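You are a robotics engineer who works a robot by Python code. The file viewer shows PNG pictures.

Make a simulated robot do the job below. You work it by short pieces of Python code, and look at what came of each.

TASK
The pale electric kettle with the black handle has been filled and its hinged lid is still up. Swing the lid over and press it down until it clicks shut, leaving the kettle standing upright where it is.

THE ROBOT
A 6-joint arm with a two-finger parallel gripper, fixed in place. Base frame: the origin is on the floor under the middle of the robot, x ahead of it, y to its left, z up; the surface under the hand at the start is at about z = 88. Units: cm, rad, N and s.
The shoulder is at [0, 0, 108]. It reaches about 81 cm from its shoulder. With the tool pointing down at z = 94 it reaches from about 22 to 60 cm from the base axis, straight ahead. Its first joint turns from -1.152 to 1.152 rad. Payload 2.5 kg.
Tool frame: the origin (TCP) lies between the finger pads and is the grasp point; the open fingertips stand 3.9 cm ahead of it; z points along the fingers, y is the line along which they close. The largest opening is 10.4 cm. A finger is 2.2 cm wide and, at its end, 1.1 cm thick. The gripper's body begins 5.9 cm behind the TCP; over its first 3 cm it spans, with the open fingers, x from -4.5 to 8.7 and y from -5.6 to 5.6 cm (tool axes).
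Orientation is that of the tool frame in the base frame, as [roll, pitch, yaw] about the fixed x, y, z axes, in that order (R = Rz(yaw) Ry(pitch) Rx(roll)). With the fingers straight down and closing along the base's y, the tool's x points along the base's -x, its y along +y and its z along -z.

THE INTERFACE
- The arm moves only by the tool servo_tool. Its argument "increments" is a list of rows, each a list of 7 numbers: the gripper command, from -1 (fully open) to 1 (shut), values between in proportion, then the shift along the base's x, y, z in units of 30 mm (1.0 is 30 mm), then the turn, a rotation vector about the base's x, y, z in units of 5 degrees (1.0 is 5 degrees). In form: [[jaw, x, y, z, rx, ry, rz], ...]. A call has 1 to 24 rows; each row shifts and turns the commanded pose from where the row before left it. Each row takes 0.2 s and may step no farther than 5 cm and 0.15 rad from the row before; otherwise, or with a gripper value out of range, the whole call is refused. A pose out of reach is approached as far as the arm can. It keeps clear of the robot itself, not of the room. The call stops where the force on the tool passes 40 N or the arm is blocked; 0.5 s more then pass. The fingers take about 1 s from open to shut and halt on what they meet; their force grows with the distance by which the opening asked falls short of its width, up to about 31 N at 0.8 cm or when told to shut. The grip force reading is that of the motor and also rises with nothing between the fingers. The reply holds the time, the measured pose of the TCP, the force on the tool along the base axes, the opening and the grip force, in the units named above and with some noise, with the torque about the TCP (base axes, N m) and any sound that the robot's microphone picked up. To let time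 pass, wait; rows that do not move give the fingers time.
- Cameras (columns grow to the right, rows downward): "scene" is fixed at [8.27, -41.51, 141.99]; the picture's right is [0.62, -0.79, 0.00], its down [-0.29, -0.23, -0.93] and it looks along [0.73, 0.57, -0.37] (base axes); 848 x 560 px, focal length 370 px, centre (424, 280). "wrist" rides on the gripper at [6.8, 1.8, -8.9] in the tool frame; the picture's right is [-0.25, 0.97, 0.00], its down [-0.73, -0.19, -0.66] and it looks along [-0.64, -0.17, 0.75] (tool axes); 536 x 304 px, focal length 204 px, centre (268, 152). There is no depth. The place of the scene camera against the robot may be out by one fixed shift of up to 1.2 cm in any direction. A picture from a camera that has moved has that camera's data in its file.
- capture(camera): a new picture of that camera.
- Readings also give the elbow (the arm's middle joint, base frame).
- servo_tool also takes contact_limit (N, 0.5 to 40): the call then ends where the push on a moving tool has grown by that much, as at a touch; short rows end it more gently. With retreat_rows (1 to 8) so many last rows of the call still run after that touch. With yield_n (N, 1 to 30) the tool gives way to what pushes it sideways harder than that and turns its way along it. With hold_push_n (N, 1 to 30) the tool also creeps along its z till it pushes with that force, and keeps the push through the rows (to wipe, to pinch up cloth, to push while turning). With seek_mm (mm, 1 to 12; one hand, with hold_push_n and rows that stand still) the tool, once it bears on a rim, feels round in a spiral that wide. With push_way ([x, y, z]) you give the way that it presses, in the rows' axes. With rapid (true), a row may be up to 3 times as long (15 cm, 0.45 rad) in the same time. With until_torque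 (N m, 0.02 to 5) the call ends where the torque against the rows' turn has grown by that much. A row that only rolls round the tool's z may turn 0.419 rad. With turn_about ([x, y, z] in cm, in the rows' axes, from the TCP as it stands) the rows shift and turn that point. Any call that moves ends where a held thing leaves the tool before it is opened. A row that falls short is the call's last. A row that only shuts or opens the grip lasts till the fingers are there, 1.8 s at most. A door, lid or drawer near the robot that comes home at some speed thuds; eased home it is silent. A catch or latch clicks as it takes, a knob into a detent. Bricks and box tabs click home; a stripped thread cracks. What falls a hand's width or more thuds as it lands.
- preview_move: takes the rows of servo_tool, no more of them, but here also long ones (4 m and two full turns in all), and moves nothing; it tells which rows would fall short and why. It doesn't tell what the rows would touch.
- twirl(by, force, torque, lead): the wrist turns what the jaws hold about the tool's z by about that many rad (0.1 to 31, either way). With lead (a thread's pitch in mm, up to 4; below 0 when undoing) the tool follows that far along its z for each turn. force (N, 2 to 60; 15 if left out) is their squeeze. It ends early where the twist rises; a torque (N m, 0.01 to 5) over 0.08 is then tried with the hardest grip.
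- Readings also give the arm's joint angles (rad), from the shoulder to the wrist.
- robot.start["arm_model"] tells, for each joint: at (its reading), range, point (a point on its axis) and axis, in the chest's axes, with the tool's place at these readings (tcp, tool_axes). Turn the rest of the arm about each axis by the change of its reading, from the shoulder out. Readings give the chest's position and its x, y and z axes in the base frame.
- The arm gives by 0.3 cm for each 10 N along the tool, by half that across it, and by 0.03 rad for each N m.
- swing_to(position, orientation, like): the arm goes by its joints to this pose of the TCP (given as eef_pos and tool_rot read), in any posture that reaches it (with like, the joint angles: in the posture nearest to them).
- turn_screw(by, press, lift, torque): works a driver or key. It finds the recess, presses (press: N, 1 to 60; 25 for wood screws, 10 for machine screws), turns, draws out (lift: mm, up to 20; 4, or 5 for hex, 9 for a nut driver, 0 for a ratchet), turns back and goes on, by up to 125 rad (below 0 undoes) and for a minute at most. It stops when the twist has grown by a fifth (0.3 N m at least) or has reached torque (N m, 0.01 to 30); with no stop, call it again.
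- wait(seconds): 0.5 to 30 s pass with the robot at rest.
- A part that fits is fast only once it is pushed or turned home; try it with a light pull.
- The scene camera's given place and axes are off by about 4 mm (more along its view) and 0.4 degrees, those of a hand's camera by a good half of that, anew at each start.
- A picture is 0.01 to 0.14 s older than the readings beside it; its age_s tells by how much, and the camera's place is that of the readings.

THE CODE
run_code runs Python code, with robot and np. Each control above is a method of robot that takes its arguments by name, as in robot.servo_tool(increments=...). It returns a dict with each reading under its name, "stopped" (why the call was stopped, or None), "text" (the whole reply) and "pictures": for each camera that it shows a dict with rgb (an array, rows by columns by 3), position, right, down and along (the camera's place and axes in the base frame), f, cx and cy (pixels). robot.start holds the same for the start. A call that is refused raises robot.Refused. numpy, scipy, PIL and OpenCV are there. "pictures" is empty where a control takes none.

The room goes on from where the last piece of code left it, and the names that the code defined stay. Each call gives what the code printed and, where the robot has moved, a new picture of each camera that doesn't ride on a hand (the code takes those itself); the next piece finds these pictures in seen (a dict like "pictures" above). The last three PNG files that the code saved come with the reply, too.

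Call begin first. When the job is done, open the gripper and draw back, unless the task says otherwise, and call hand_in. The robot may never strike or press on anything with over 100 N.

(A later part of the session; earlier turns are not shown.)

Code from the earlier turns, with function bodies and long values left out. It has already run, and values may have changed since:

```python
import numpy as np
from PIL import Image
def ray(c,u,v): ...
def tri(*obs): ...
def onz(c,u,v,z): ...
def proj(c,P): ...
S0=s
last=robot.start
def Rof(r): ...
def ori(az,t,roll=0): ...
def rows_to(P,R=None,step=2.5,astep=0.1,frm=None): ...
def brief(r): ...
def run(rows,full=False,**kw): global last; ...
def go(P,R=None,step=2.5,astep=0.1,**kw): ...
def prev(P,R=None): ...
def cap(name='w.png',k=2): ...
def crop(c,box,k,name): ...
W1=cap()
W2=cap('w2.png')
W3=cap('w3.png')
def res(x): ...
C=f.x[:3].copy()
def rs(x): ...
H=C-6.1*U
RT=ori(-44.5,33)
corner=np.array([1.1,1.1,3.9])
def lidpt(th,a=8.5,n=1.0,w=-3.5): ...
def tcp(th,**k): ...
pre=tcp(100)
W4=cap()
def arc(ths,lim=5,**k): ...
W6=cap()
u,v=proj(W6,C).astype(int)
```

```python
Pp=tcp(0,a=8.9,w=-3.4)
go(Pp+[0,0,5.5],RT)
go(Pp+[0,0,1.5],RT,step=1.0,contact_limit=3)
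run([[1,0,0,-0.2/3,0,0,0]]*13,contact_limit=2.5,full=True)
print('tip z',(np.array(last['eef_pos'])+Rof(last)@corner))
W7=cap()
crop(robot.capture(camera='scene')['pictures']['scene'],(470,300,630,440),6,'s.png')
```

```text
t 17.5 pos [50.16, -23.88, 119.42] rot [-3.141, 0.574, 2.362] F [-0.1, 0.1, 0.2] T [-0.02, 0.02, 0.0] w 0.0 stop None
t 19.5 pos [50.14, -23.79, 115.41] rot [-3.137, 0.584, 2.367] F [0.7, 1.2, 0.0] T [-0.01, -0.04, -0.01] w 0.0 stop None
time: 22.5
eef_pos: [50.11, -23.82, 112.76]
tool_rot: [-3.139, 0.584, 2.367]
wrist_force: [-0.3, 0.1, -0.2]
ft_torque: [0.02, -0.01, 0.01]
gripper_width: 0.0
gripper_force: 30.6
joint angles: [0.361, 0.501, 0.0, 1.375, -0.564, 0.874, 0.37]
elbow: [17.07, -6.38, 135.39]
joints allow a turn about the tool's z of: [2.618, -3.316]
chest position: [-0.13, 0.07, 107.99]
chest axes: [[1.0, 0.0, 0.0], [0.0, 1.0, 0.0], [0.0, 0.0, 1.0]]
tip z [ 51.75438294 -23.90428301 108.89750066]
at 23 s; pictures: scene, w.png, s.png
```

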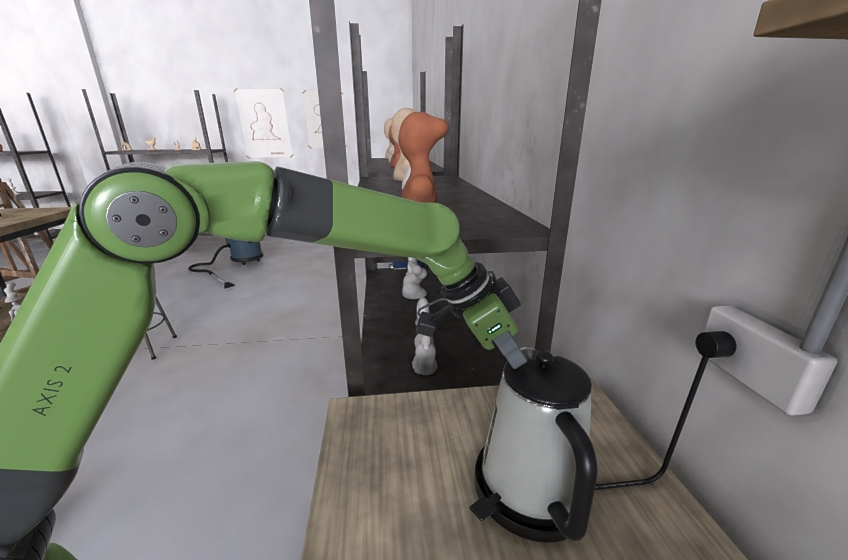

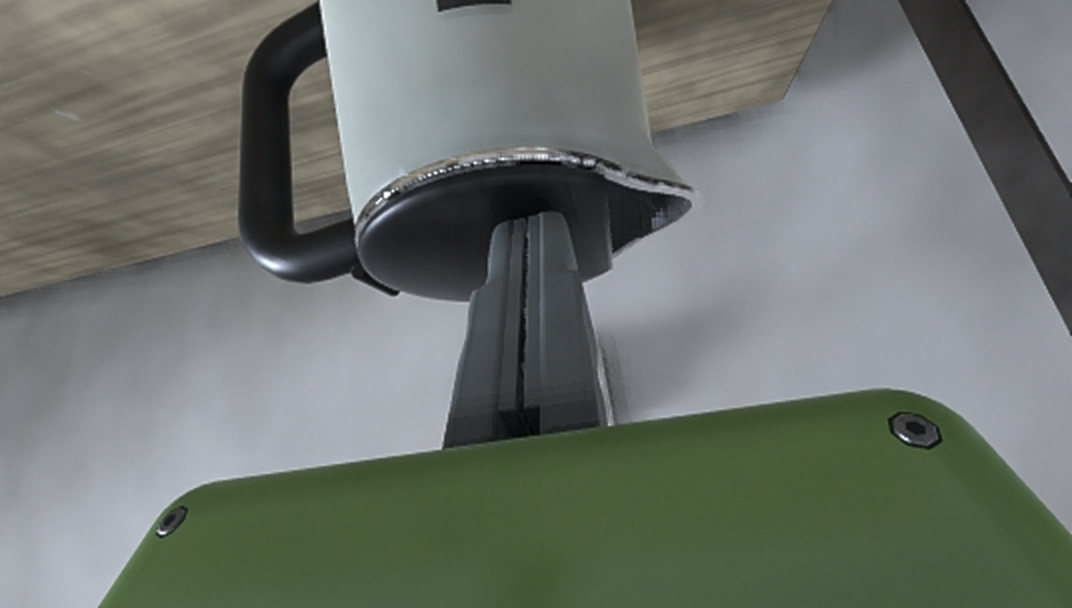

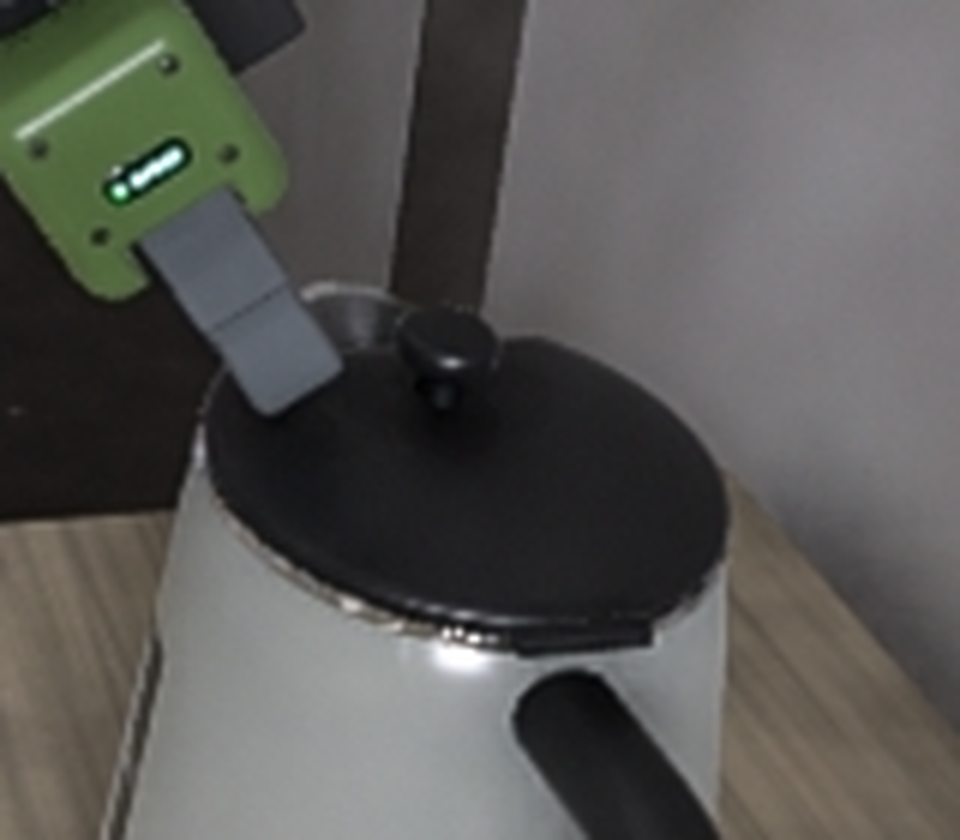

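```python
def heard(r): return [l for l in r['text'].split('\n') if 'heard' in l]
run([[1,0,0,-0.15/3,0,0,0]]*12,contact_limit=2.5);print(heard(last))
if last['stopped']:
    for i in range(12):
        run([[1,0,0,-0.1/3,0,0,0],[1,0,0,0,0,0,0],[1,0,0,0,0,0,0]],contact_limit=10);print(heard(last))
        if np.linalg.norm(last['wrist_force'])>13 or last['stopped']: break
W8=cap()
crop(robot.capture(camera='scene')['pictures']['scene'],(470,300,630,440),6,'s.png')
```

```text
t 24.3 pos [50.15, -23.92, 112.13] rot [-3.14, 0.583, 2.366] F [0.1, 0.5, -0.6] T [0.01, 0.0, -0.02] w 0.0 stop stopped in row 6: the force on the tool changed by as much as was asked; the commanded pose now lies on the row's line, as far along as the tool got
[]
t 25.0 pos [50.15, -23.92, 112.12] rot [-3.14, 0.583, 2.367] F [1.2, -1.1, 3.0] T [-0.03, 0.01, 0.03] w 0.0 stop None
[]
t 25.8 pos [50.15, -23.92, 112.11] rot [-3.14, 0.586, 2.367] F [-0.2, -0.1, 4.9] T [-0.03, -0.03, -0.02] w 0.0 stop None
[]
t 26.6 pos [50.15, -23.91, 112.11] rot [-3.141, 0.585, 2.366] F [0.0, -0.2, 5.6] T [0.01, 0.03, -0.01] w 0.0 stop None
[]
t 27.4 pos [50.15, -23.91, 112.11] rot [-3.14, 0.588, 2.367] F [-1.7, -0.1, 7.6] T [-0.03, 0.03, -0.02] w 0.0 stop None
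[]
t 28.2 pos [50.14, -23.91, 112.1] rot [-3.14, 0.588, 2.367] F [-0.9, 0.1, 9.5] T [-0.01, 0.02, -0.07] w 0.0 stop None
[]
t 29.0 pos [50.14, -23.9, 112.1] rot [-3.14, 0.589, 2.367] F [-2.0, -0.8, 11.2] T [-0.02, 0.05, -0.01] w 0.0 stop None
[]
t 29.8 pos [50.13, -23.89, 112.1] rot [-3.14, 0.594, 2.366] F [0.4, -1.5, 11.7] T [-0.08, 0.0, 0.0] w 0.0 stop None
[]
t 30.6 pos [50.13, -23.89, 112.09] rot [-3.139, 0.596, 2.367] F [0.9, -1.6, 13.4] T [-0.06, -0.03, 0.01] w 0.0 stop None
[]
at 31 s; pictures: scene, w.png, s.png
```

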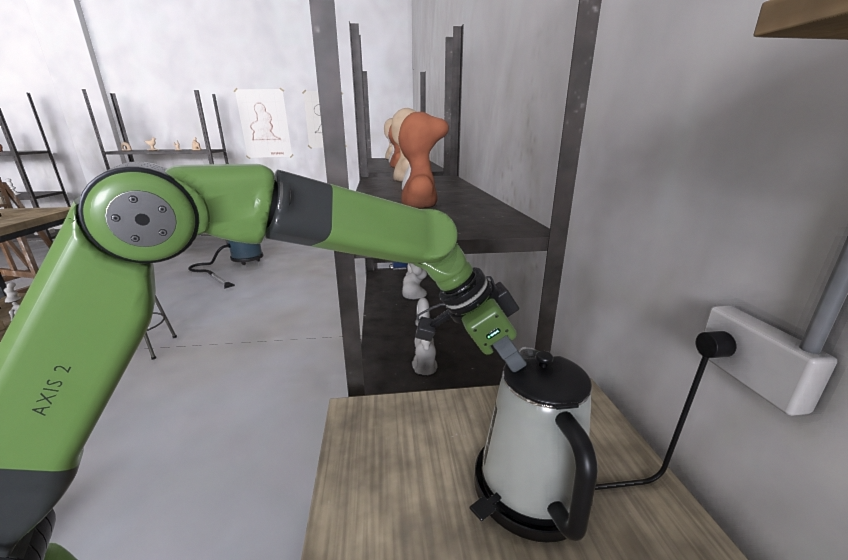

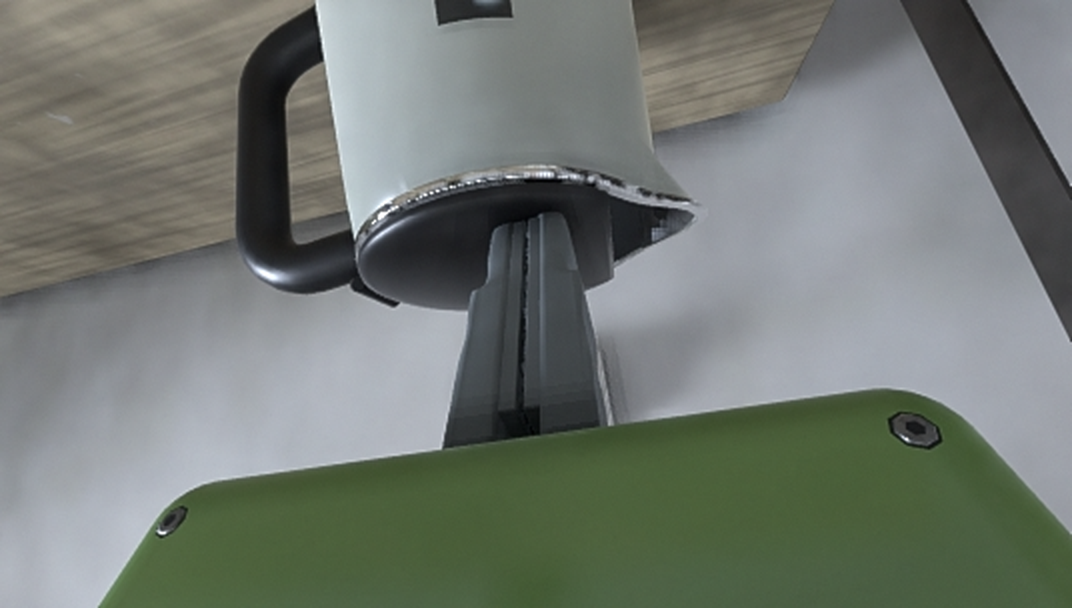

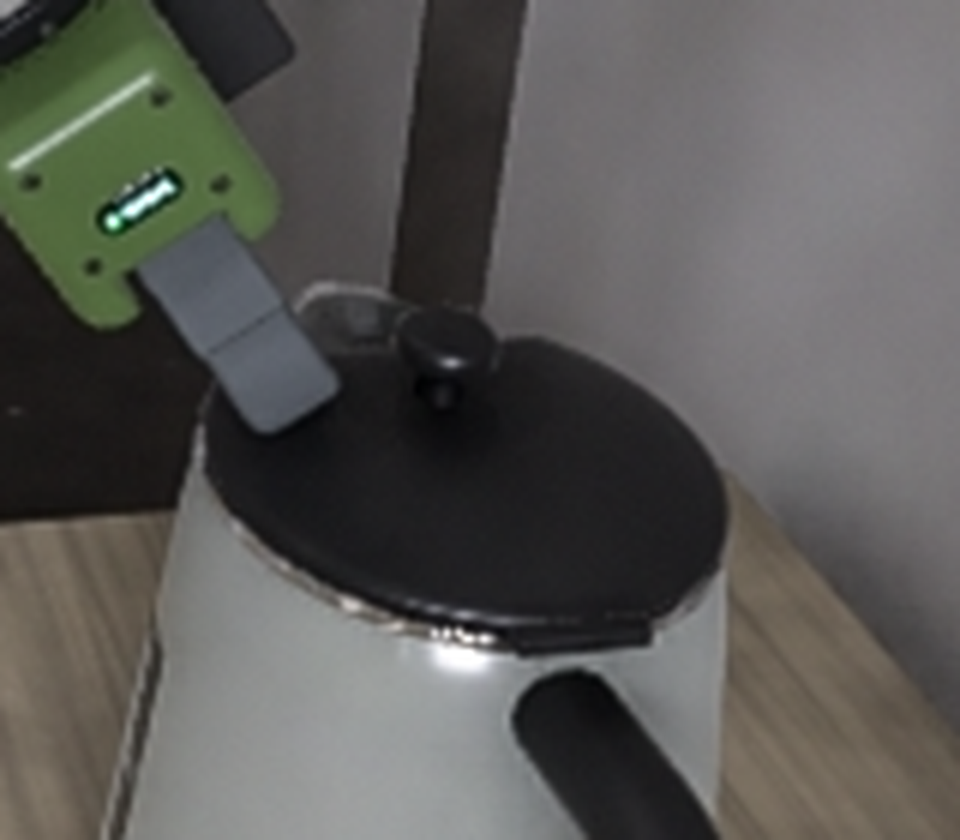

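```python
for i in range(5):
    run([[1,0,0,-0.1/3,0,0,0],[1,0,0,0,0,0,0],[1,0,0,0,0,0,0]],contact_limit=10);print(heard(last))
    if np.linalg.norm(last['wrist_force'])>19 or last['stopped']: break
run([[1,0,0,0.3/3,0,0,0]]*5+[[1,0,0,1.5/3,0,0,0]]*5);print(heard(last))
go([42,-20,125],ori(-25,20));print(heard(last))
jaw=-1
run([[-1,0,0,0,0,0,0]])
go([36,-22,128],ori(-15,20));print(heard(last))
r=robot.wait(seconds=2);print(heard(r))
W9=cap()
crop(W9,(180,0,330,150),6,'w9.png')
S9=robot.capture(camera='scene')['pictures']['scene']
Image.fromarray(np.hstack([S0['rgb'][310:560,450:650],S9['rgb'][310:560,450:650]])).resize((1200,750),Image.LANCZOS).save('s.png')
```

```text
t 31.4 pos [50.13, -23.88, 112.09] rot [3.141, 0.598, 2.366] F [0.6, -1.8, 15.0] T [-0.08, -0.01, 0.01] w 0.0 stop None
[]
t 32.2 pos [50.14, -23.87, 112.09] rot [-3.141, 0.598, 2.366] F [-2.1, -2.1, 17.3] T [-0.06, 0.04, 0.0] w 0.0 stop None
[]
t 33.0 pos [50.13, -23.87, 112.09] rot [3.141, 0.6, 2.366] F [-1.2, -1.4, 18.4] T [-0.09, -0.03, -0.05] w 0.0 stop None
[]
t 33.8 pos [50.14, -23.87, 112.09] rot [-3.142, 0.598, 2.365] F [-1.9, 0.6, 19.6] T [-0.06, 0.01, 0.0] w 0.0 stop None
[]
t 36.2 pos [50.16, -23.73, 119.98] rot [-3.14, 0.582, 2.368] F [0.0, -0.1, -0.3] T [-0.01, 0.01, 0.0] w 0.0 stop None
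[]
t 37.8 pos [41.96, -20.02, 124.91] rot [3.136, 0.348, 2.699] F [0.4, 0.9, 0.2] T [-0.05, 0.0, -0.03] w 0.0 stop None
[]
t 39.1 pos [41.97, -20.02, 124.9] rot [3.137, 0.348, 2.703] F [0.0, 0.1, -0.6] T [-0.02, 0.0, 0.0] w 10.38 stop None
t 40.2 pos [36.04, -22.01, 127.99] rot [3.141, 0.35, 2.88] F [0.1, 0.7, -0.1] T [0.01, 0.01, 0.01] w 10.38 stop None
[]
[]
at 42 s; pictures: scene, w.png, w9.png, s.png
```

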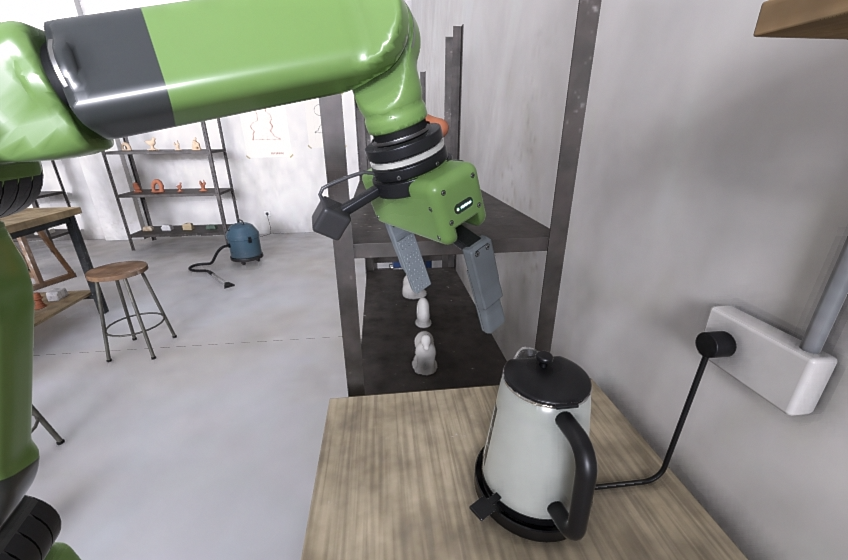

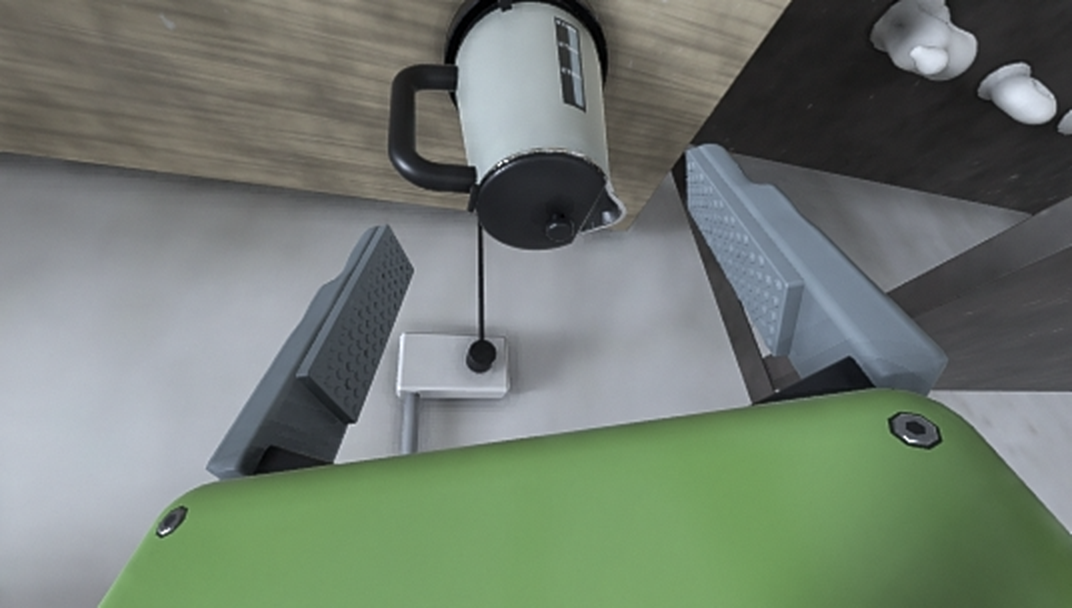

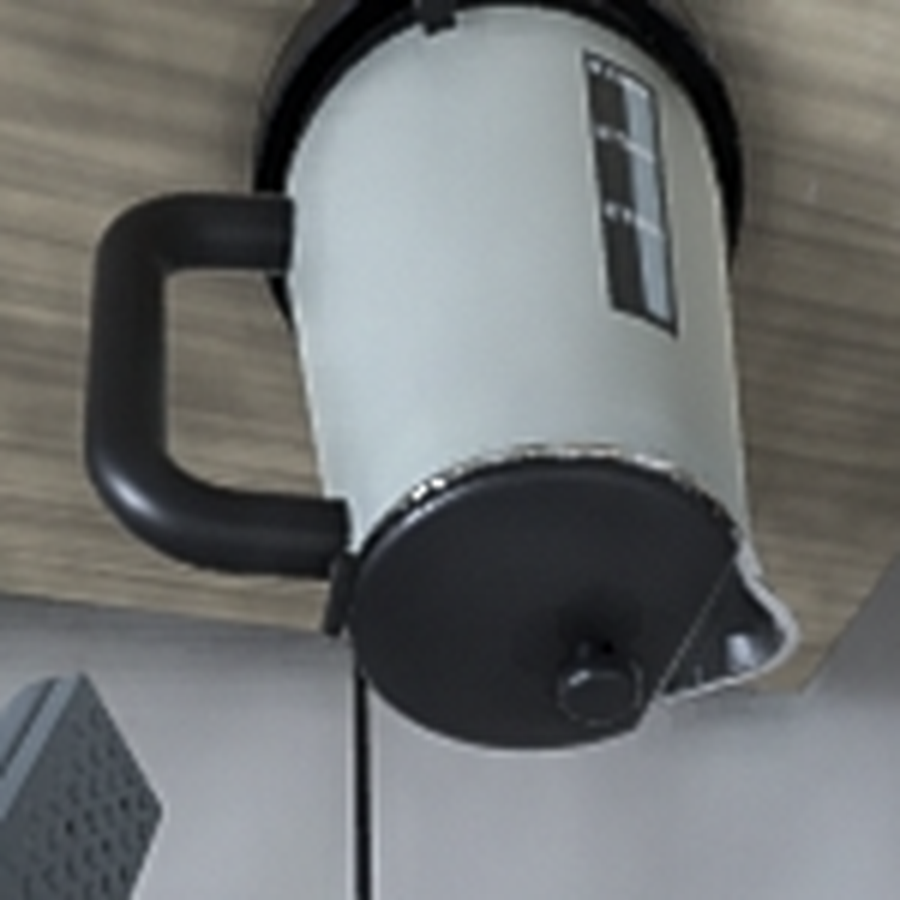

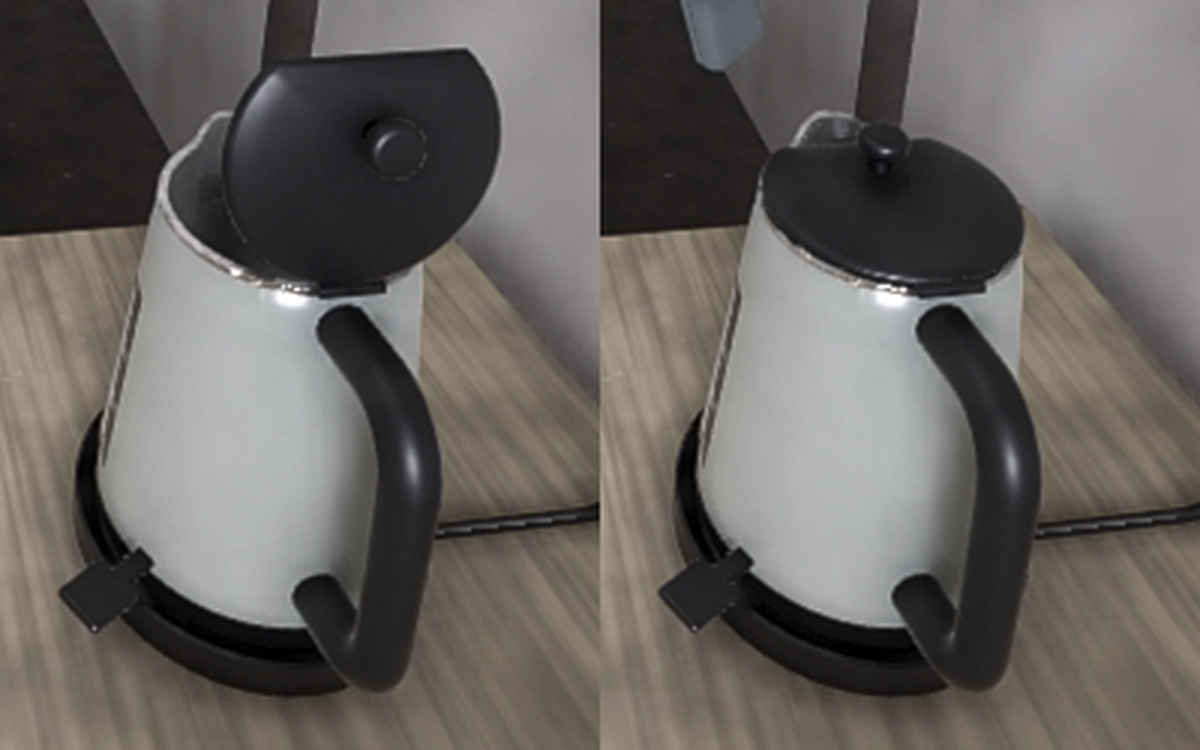

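Request:
hand_in()

```text
Handed in.
```

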